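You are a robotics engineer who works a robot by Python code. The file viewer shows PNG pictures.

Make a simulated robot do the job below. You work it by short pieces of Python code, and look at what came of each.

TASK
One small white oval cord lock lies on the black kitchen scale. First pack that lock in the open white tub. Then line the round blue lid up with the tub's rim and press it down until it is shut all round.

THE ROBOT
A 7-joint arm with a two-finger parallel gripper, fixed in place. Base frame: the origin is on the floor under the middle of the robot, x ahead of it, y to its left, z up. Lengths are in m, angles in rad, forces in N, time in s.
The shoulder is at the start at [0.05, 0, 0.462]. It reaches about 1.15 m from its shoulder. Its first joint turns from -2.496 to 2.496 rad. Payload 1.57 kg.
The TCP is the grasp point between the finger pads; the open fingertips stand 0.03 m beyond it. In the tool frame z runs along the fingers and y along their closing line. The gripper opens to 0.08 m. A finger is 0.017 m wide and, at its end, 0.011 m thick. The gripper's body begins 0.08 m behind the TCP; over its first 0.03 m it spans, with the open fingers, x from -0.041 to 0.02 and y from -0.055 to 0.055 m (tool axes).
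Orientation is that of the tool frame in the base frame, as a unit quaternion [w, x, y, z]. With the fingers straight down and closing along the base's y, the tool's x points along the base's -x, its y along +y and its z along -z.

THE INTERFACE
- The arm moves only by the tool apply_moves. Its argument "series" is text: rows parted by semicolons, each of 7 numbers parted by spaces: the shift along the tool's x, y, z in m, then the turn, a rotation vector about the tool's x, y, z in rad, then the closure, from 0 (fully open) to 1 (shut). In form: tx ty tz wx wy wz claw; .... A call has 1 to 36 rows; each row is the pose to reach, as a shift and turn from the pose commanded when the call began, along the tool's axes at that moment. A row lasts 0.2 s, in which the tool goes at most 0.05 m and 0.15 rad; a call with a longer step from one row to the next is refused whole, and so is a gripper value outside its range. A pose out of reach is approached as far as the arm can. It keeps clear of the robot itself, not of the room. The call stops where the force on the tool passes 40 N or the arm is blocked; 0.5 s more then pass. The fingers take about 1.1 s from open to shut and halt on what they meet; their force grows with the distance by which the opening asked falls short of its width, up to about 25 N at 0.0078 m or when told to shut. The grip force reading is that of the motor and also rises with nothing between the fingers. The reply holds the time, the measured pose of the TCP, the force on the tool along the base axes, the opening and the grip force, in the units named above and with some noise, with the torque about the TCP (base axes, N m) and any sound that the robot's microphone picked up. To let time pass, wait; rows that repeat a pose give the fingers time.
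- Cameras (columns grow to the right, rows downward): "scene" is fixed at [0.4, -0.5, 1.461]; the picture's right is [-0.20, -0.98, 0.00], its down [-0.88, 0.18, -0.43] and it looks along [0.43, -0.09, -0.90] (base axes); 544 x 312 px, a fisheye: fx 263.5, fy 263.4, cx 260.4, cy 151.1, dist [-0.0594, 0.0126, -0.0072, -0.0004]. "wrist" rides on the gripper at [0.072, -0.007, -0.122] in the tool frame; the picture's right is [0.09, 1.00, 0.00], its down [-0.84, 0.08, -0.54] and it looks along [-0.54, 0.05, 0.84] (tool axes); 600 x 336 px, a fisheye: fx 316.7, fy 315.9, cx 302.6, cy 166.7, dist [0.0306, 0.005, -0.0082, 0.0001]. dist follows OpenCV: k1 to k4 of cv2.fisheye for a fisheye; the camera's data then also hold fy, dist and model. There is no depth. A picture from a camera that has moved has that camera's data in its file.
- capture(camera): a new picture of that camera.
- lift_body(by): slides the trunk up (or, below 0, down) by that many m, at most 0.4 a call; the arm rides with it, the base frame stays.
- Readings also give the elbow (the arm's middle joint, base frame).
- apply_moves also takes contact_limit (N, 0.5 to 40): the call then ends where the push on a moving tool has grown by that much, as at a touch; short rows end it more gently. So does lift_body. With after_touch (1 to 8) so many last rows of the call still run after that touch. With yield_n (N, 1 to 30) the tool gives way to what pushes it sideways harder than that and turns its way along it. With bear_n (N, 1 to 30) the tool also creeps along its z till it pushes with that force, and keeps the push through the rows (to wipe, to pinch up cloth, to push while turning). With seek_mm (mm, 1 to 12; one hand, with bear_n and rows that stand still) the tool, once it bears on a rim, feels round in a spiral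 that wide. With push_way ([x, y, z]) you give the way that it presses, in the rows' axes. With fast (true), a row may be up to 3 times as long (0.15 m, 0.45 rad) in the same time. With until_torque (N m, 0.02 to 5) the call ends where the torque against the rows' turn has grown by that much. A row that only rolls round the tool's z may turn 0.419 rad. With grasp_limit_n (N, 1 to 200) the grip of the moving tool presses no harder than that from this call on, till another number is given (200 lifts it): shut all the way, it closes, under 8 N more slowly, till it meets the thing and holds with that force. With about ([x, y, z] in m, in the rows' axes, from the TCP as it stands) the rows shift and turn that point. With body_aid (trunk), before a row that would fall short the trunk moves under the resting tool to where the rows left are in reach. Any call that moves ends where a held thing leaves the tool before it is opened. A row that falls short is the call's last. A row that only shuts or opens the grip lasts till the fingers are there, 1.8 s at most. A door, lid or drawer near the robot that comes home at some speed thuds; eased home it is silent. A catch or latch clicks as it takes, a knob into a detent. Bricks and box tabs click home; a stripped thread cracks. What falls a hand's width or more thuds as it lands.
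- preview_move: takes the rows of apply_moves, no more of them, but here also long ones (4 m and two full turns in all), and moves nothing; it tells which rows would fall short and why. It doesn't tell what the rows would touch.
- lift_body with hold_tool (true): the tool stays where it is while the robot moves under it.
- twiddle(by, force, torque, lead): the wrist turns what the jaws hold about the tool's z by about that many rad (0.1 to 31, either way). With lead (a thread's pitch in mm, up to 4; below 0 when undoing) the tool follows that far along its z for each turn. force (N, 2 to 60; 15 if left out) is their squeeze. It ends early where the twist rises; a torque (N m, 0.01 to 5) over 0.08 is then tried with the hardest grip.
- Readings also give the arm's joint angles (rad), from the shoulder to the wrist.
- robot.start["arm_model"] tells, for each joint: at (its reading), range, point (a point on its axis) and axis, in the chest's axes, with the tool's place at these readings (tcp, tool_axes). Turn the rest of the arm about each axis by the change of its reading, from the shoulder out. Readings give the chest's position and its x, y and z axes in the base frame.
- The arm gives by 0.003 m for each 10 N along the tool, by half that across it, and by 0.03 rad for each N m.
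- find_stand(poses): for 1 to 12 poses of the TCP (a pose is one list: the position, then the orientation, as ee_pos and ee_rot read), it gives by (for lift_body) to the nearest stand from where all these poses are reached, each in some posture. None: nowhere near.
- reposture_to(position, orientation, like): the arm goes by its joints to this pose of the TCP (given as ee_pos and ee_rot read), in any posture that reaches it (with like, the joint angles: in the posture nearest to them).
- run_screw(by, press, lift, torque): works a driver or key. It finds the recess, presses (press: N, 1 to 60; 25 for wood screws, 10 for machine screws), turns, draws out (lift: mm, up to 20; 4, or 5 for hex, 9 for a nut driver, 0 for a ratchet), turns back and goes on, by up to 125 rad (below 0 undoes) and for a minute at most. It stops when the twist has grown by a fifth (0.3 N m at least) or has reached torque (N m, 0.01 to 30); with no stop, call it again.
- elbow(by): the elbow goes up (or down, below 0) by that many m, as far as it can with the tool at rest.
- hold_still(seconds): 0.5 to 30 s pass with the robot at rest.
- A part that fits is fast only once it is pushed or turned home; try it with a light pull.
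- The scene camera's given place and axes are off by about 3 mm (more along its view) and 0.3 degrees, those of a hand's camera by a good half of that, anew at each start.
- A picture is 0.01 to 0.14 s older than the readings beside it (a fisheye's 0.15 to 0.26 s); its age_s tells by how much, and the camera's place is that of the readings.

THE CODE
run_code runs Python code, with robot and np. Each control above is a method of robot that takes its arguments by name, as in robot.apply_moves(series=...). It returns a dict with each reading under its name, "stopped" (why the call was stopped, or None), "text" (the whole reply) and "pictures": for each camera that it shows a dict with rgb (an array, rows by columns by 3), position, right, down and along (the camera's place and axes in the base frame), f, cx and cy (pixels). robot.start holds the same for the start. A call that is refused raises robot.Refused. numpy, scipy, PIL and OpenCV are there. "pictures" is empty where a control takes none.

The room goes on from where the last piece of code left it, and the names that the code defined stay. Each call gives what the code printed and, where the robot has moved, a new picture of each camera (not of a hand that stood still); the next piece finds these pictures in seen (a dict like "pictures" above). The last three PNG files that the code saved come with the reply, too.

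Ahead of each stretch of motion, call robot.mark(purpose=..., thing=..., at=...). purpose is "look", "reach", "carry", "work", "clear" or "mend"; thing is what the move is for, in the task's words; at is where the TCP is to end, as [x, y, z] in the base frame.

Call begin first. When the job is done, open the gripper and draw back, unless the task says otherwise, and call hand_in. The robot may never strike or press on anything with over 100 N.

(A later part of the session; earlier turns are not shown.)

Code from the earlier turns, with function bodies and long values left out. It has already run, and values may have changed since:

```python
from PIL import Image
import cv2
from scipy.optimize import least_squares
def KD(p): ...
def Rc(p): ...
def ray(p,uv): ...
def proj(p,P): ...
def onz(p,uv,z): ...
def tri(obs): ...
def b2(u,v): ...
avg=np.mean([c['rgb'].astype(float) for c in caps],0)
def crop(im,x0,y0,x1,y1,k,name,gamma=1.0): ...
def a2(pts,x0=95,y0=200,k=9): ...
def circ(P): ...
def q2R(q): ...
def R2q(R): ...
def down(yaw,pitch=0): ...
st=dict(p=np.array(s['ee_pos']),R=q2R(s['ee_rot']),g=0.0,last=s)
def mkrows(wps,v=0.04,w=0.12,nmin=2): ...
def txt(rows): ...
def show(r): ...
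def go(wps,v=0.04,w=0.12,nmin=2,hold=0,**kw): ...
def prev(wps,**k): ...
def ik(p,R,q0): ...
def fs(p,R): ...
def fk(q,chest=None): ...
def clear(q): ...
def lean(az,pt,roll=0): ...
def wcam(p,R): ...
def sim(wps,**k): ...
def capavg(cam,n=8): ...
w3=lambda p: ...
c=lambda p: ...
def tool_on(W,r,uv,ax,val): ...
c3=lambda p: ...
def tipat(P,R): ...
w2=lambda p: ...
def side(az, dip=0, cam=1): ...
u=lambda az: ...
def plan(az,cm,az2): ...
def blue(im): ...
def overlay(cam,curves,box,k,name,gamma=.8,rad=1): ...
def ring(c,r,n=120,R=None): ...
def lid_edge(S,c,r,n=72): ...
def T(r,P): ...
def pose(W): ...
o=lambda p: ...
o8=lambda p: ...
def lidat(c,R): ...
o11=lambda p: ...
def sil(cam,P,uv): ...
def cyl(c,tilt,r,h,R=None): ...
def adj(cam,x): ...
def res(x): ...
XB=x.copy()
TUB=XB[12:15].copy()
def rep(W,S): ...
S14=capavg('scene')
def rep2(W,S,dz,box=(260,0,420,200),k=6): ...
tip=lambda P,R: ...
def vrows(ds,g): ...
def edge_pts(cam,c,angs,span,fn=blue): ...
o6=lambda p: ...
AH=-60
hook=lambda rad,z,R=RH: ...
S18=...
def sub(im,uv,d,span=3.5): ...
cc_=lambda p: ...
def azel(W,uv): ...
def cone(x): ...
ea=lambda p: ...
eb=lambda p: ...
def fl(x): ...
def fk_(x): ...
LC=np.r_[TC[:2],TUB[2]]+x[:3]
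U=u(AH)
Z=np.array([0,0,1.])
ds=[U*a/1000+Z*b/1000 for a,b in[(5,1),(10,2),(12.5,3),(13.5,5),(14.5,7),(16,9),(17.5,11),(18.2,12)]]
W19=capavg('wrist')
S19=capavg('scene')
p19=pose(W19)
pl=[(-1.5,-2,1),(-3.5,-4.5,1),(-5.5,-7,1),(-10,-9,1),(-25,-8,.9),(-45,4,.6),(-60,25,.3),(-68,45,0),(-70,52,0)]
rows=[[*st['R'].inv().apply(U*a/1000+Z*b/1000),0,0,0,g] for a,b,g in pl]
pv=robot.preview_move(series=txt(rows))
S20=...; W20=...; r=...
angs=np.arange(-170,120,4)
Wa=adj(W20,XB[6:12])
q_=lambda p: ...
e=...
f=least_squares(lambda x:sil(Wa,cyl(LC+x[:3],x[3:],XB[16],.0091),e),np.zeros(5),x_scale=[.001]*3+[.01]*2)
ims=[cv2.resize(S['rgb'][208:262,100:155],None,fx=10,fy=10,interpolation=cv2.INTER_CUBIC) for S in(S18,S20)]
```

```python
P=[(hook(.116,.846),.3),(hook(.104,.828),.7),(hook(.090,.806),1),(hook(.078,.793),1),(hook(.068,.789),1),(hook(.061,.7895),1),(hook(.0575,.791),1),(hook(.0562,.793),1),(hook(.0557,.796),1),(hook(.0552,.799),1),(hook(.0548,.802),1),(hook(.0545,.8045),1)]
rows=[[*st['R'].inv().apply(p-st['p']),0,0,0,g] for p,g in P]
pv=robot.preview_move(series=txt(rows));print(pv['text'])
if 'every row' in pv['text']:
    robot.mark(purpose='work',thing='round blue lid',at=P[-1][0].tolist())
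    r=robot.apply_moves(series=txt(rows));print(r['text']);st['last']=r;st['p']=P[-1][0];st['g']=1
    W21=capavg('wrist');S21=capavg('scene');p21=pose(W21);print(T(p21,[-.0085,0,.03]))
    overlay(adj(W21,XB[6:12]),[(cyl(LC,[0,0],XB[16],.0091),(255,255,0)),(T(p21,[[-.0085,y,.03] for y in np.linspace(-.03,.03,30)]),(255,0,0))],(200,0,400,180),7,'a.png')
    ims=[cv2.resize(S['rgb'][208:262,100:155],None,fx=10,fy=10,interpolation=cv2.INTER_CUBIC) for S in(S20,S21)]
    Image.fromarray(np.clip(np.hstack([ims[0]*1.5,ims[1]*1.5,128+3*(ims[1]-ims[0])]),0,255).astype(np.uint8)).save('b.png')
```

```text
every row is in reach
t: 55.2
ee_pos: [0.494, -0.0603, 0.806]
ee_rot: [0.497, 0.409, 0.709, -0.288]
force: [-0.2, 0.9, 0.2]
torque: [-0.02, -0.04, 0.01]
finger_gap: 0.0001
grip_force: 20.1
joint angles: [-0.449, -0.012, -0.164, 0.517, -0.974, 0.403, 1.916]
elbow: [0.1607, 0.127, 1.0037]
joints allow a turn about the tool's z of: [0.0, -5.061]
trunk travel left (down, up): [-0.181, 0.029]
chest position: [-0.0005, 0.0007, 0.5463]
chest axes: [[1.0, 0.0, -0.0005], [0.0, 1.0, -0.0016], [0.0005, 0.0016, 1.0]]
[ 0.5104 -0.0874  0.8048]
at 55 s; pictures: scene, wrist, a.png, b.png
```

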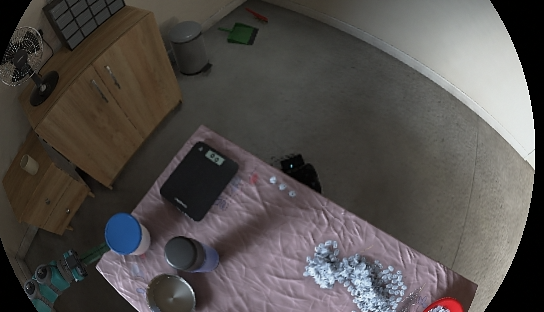

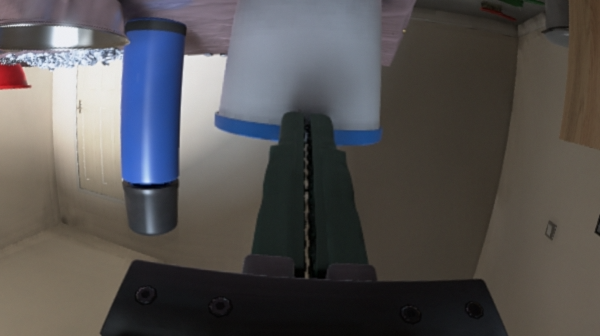

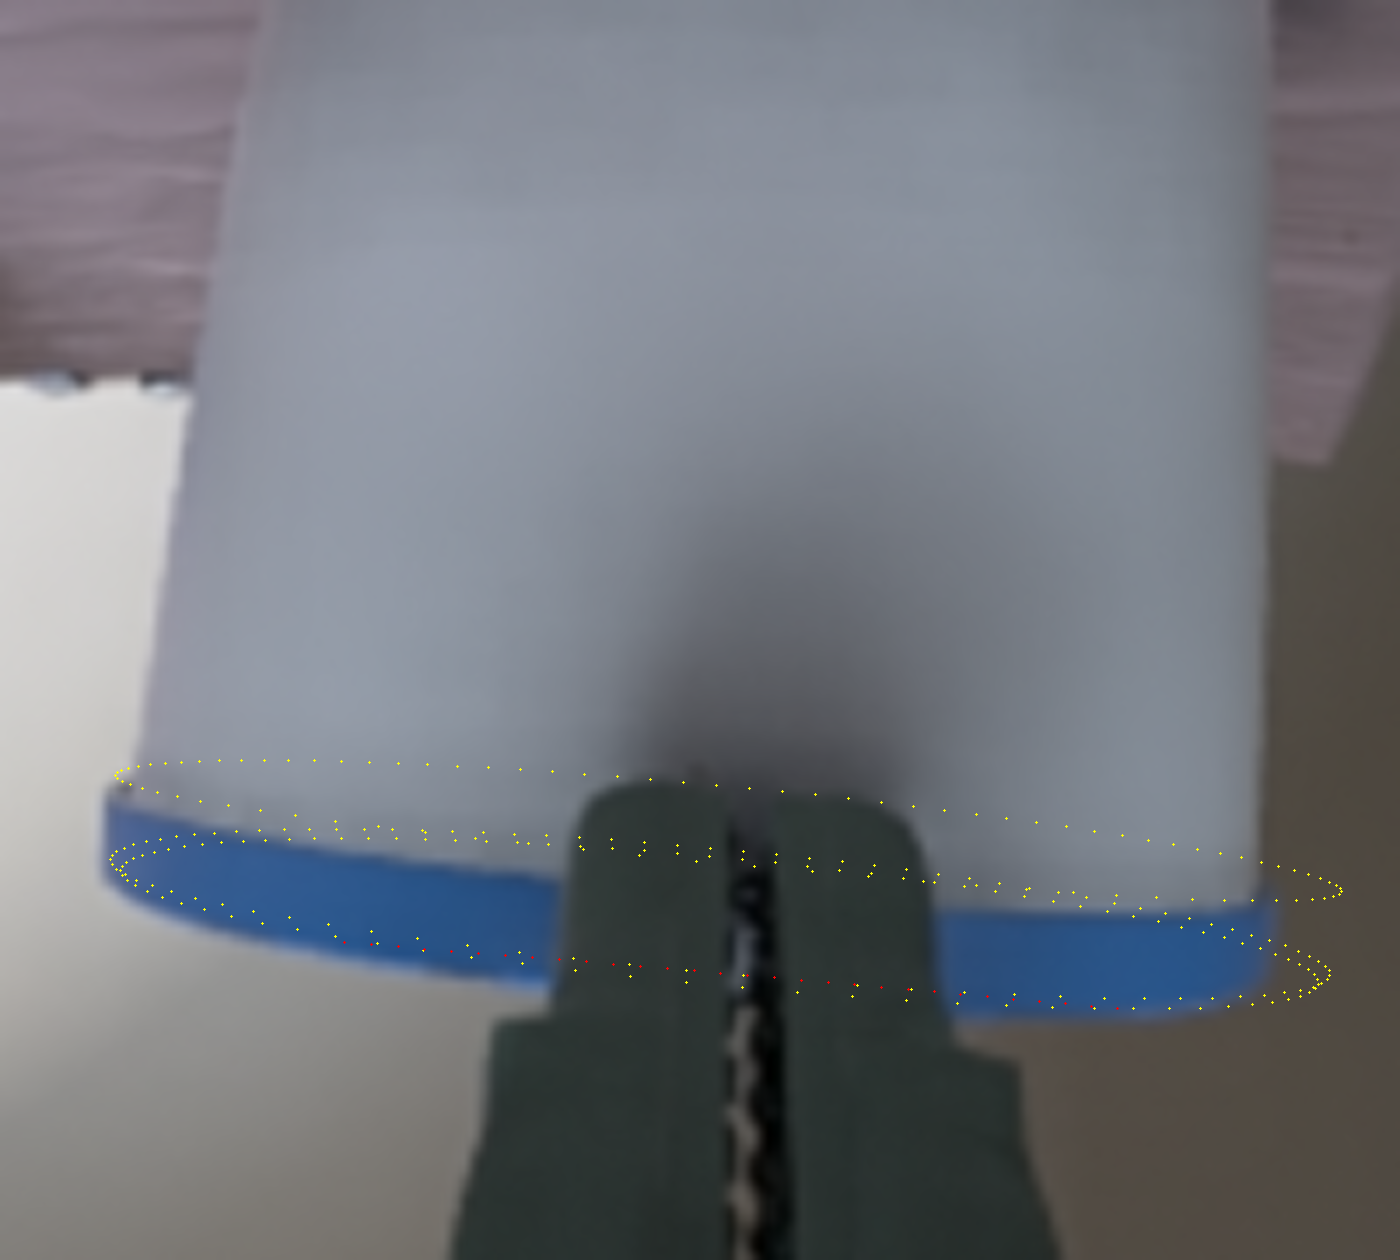

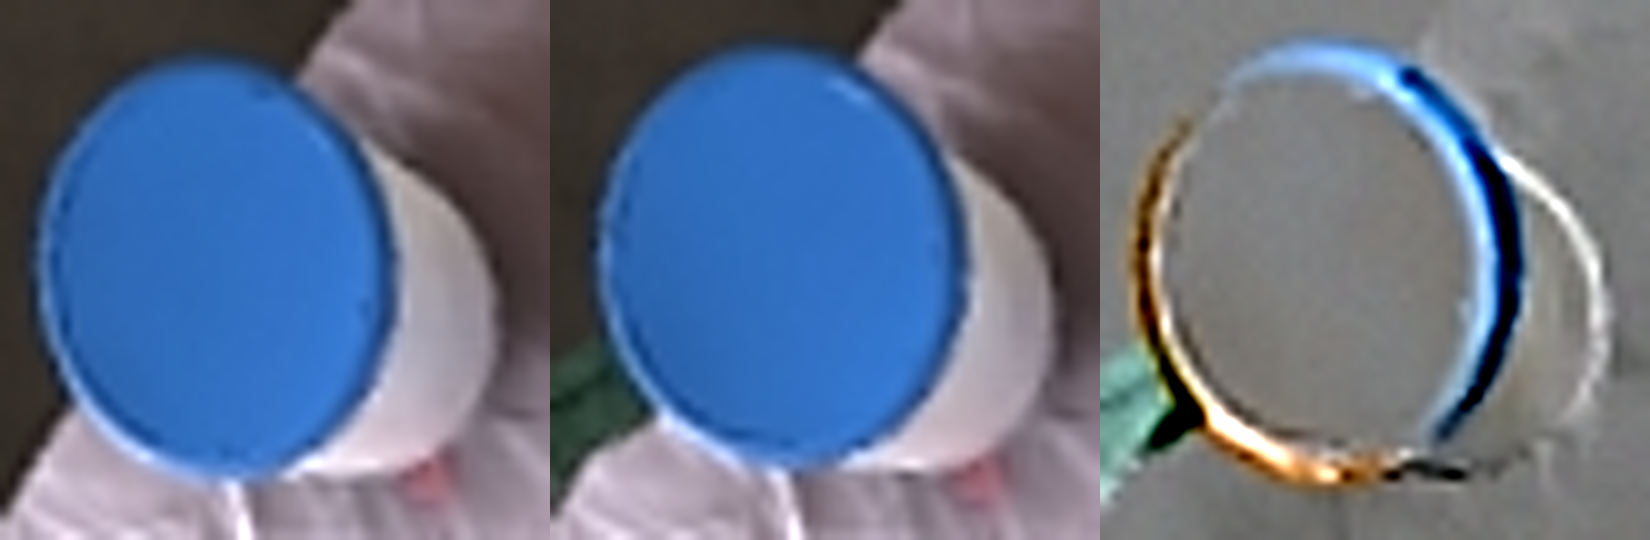

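```python
pl=[(-2,-1,1),(-5,-2,1),(-11,-2,1),(-25,1,.8),(-45,14,.5),(-60,30,.2),(-68,44,0),(-70,49,0)]
rows=[[*st['R'].inv().apply(U*a/1000+Z*b/1000),0,0,0,g] for a,b,g in pl]
pe=st['p']-U*.07+Z*.049
robot.mark(purpose='clear',thing='round blue lid',at=pe.tolist())
r=robot.apply_moves(series=txt(rows));print(r['text']);st['last']=r;st['p']=pe;st['g']=0
W22=capavg('wrist');S22=capavg('scene')
Wa=adj(W22,XB[6:12]);Bm=blue(W22['rgb']);pts=[]
for xx in range(243,360,8):
    col=Bm[35:95,xx];i=np.where(col>col.max()*.55)[0];pts.append(sub(W22['rgb'],(xx,35+i[0]-.5),(0,1),2.5))
    i=np.where(col>18)[0];pts.append((xx,35+i[-1]+.3))
m=(Bm[45:85,220:390]>25).any(0);i=np.where(m)[0];pts+=[(220+i[0],58),(220+i[-1]+.5,69)]
f=least_squares(lambda x:sil(Wa,cyl(LC+x[:3],x[3:],XB[16],.0091),np.array(pts)),np.zeros(5),x_scale=[.001]*3+[.01]*2);print(f.x[:3]*1000,np.degrees(f.x[3:]),f.fun.std())
crop(W22['rgb'],200,0,420,110,6,'a.png',.8)
ims=[cv2.resize(S['rgb'][208:262,100:155],None,fx=10,fy=10,interpolation=cv2.INTER_CUBIC) for S in(S20,S22)]
Image.fromarray(np.clip(np.hstack([ims[0]*1.5,ims[1]*1.5,128+3*(ims[1]-ims[0])]),0,255).astype(np.uint8)).save('b.png')
```

```text
t: 57.3
ee_pos: [0.4587, 0.0015, 0.8554]
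ee_rot: [0.496, 0.41, 0.71, -0.285]
force: [0.0, -0.5, 0.7]
torque: [0.02, 0.0, 0.06]
finger_gap: 0.0797
grip_force: 0.1
joint angles: [-0.641, -0.019, -0.152, 0.475, -0.913, 0.499, 1.822]
elbow: [0.122, 0.1368, 1.02]
joints allow a turn about the tool's z of: [0.0, -4.887]
trunk travel left (down, up): [-0.181, 0.029]
chest position: [-0.0006, 0.0007, 0.5466]
chest axes: [[1.0, 0.0, -0.0003], [0.0, 1.0, -0.0017], [0.0003, 0.0017, 1.0]]
[  5.0248 -12.4477   0.8914] [-0.1276  0.0086] 0.23150870667055892
at 57 s; pictures: scene, wrist, a.png, b.png
```

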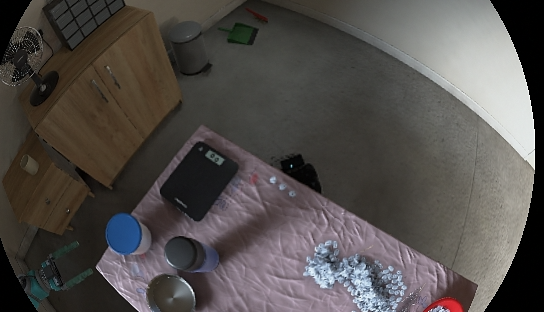

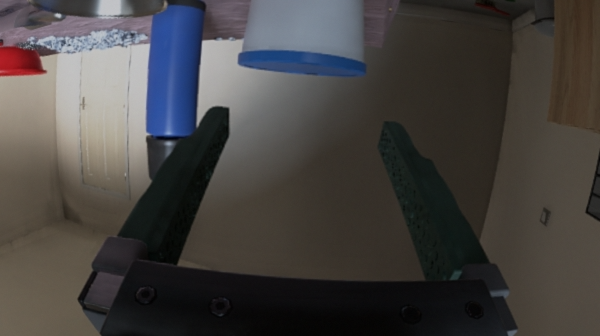

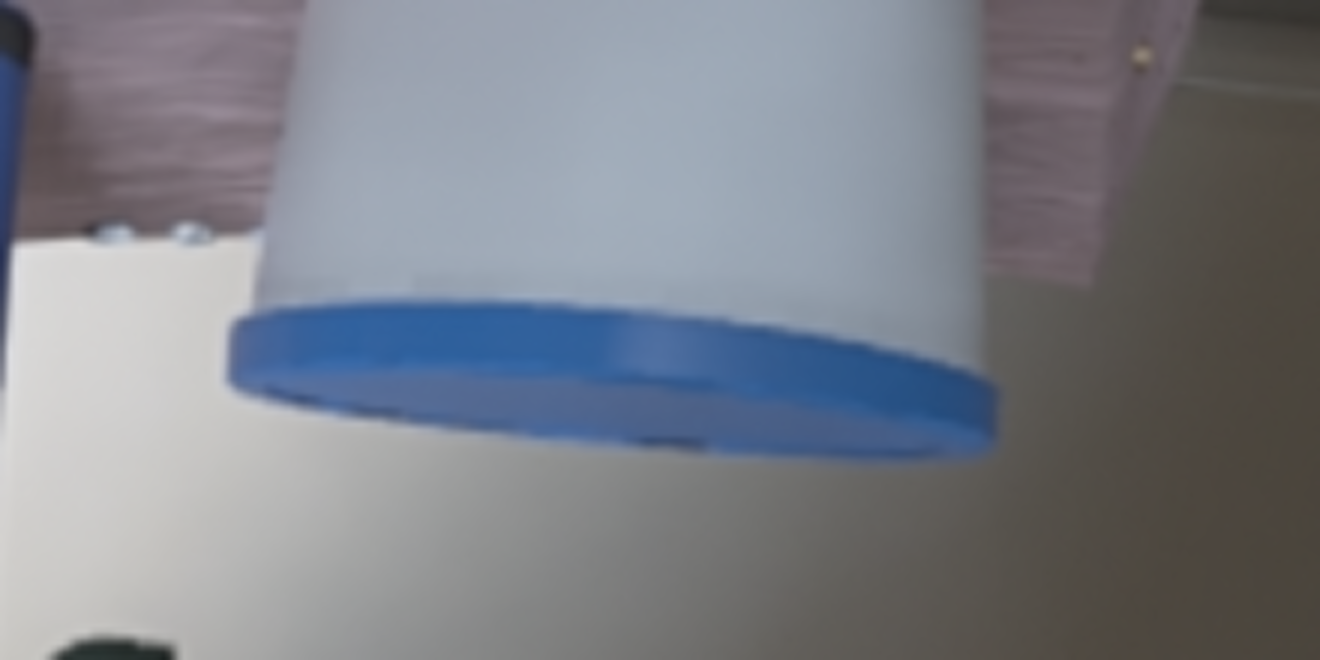

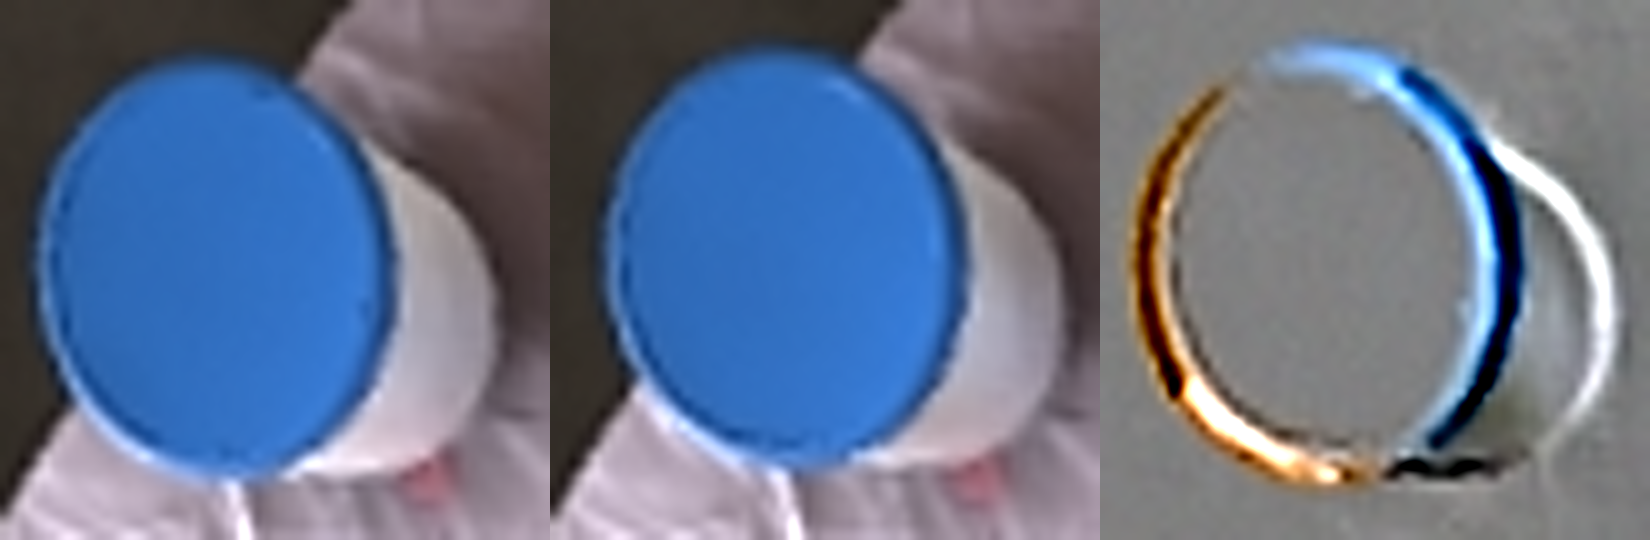

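Request:
hand_in()

```text
Handed in.
```

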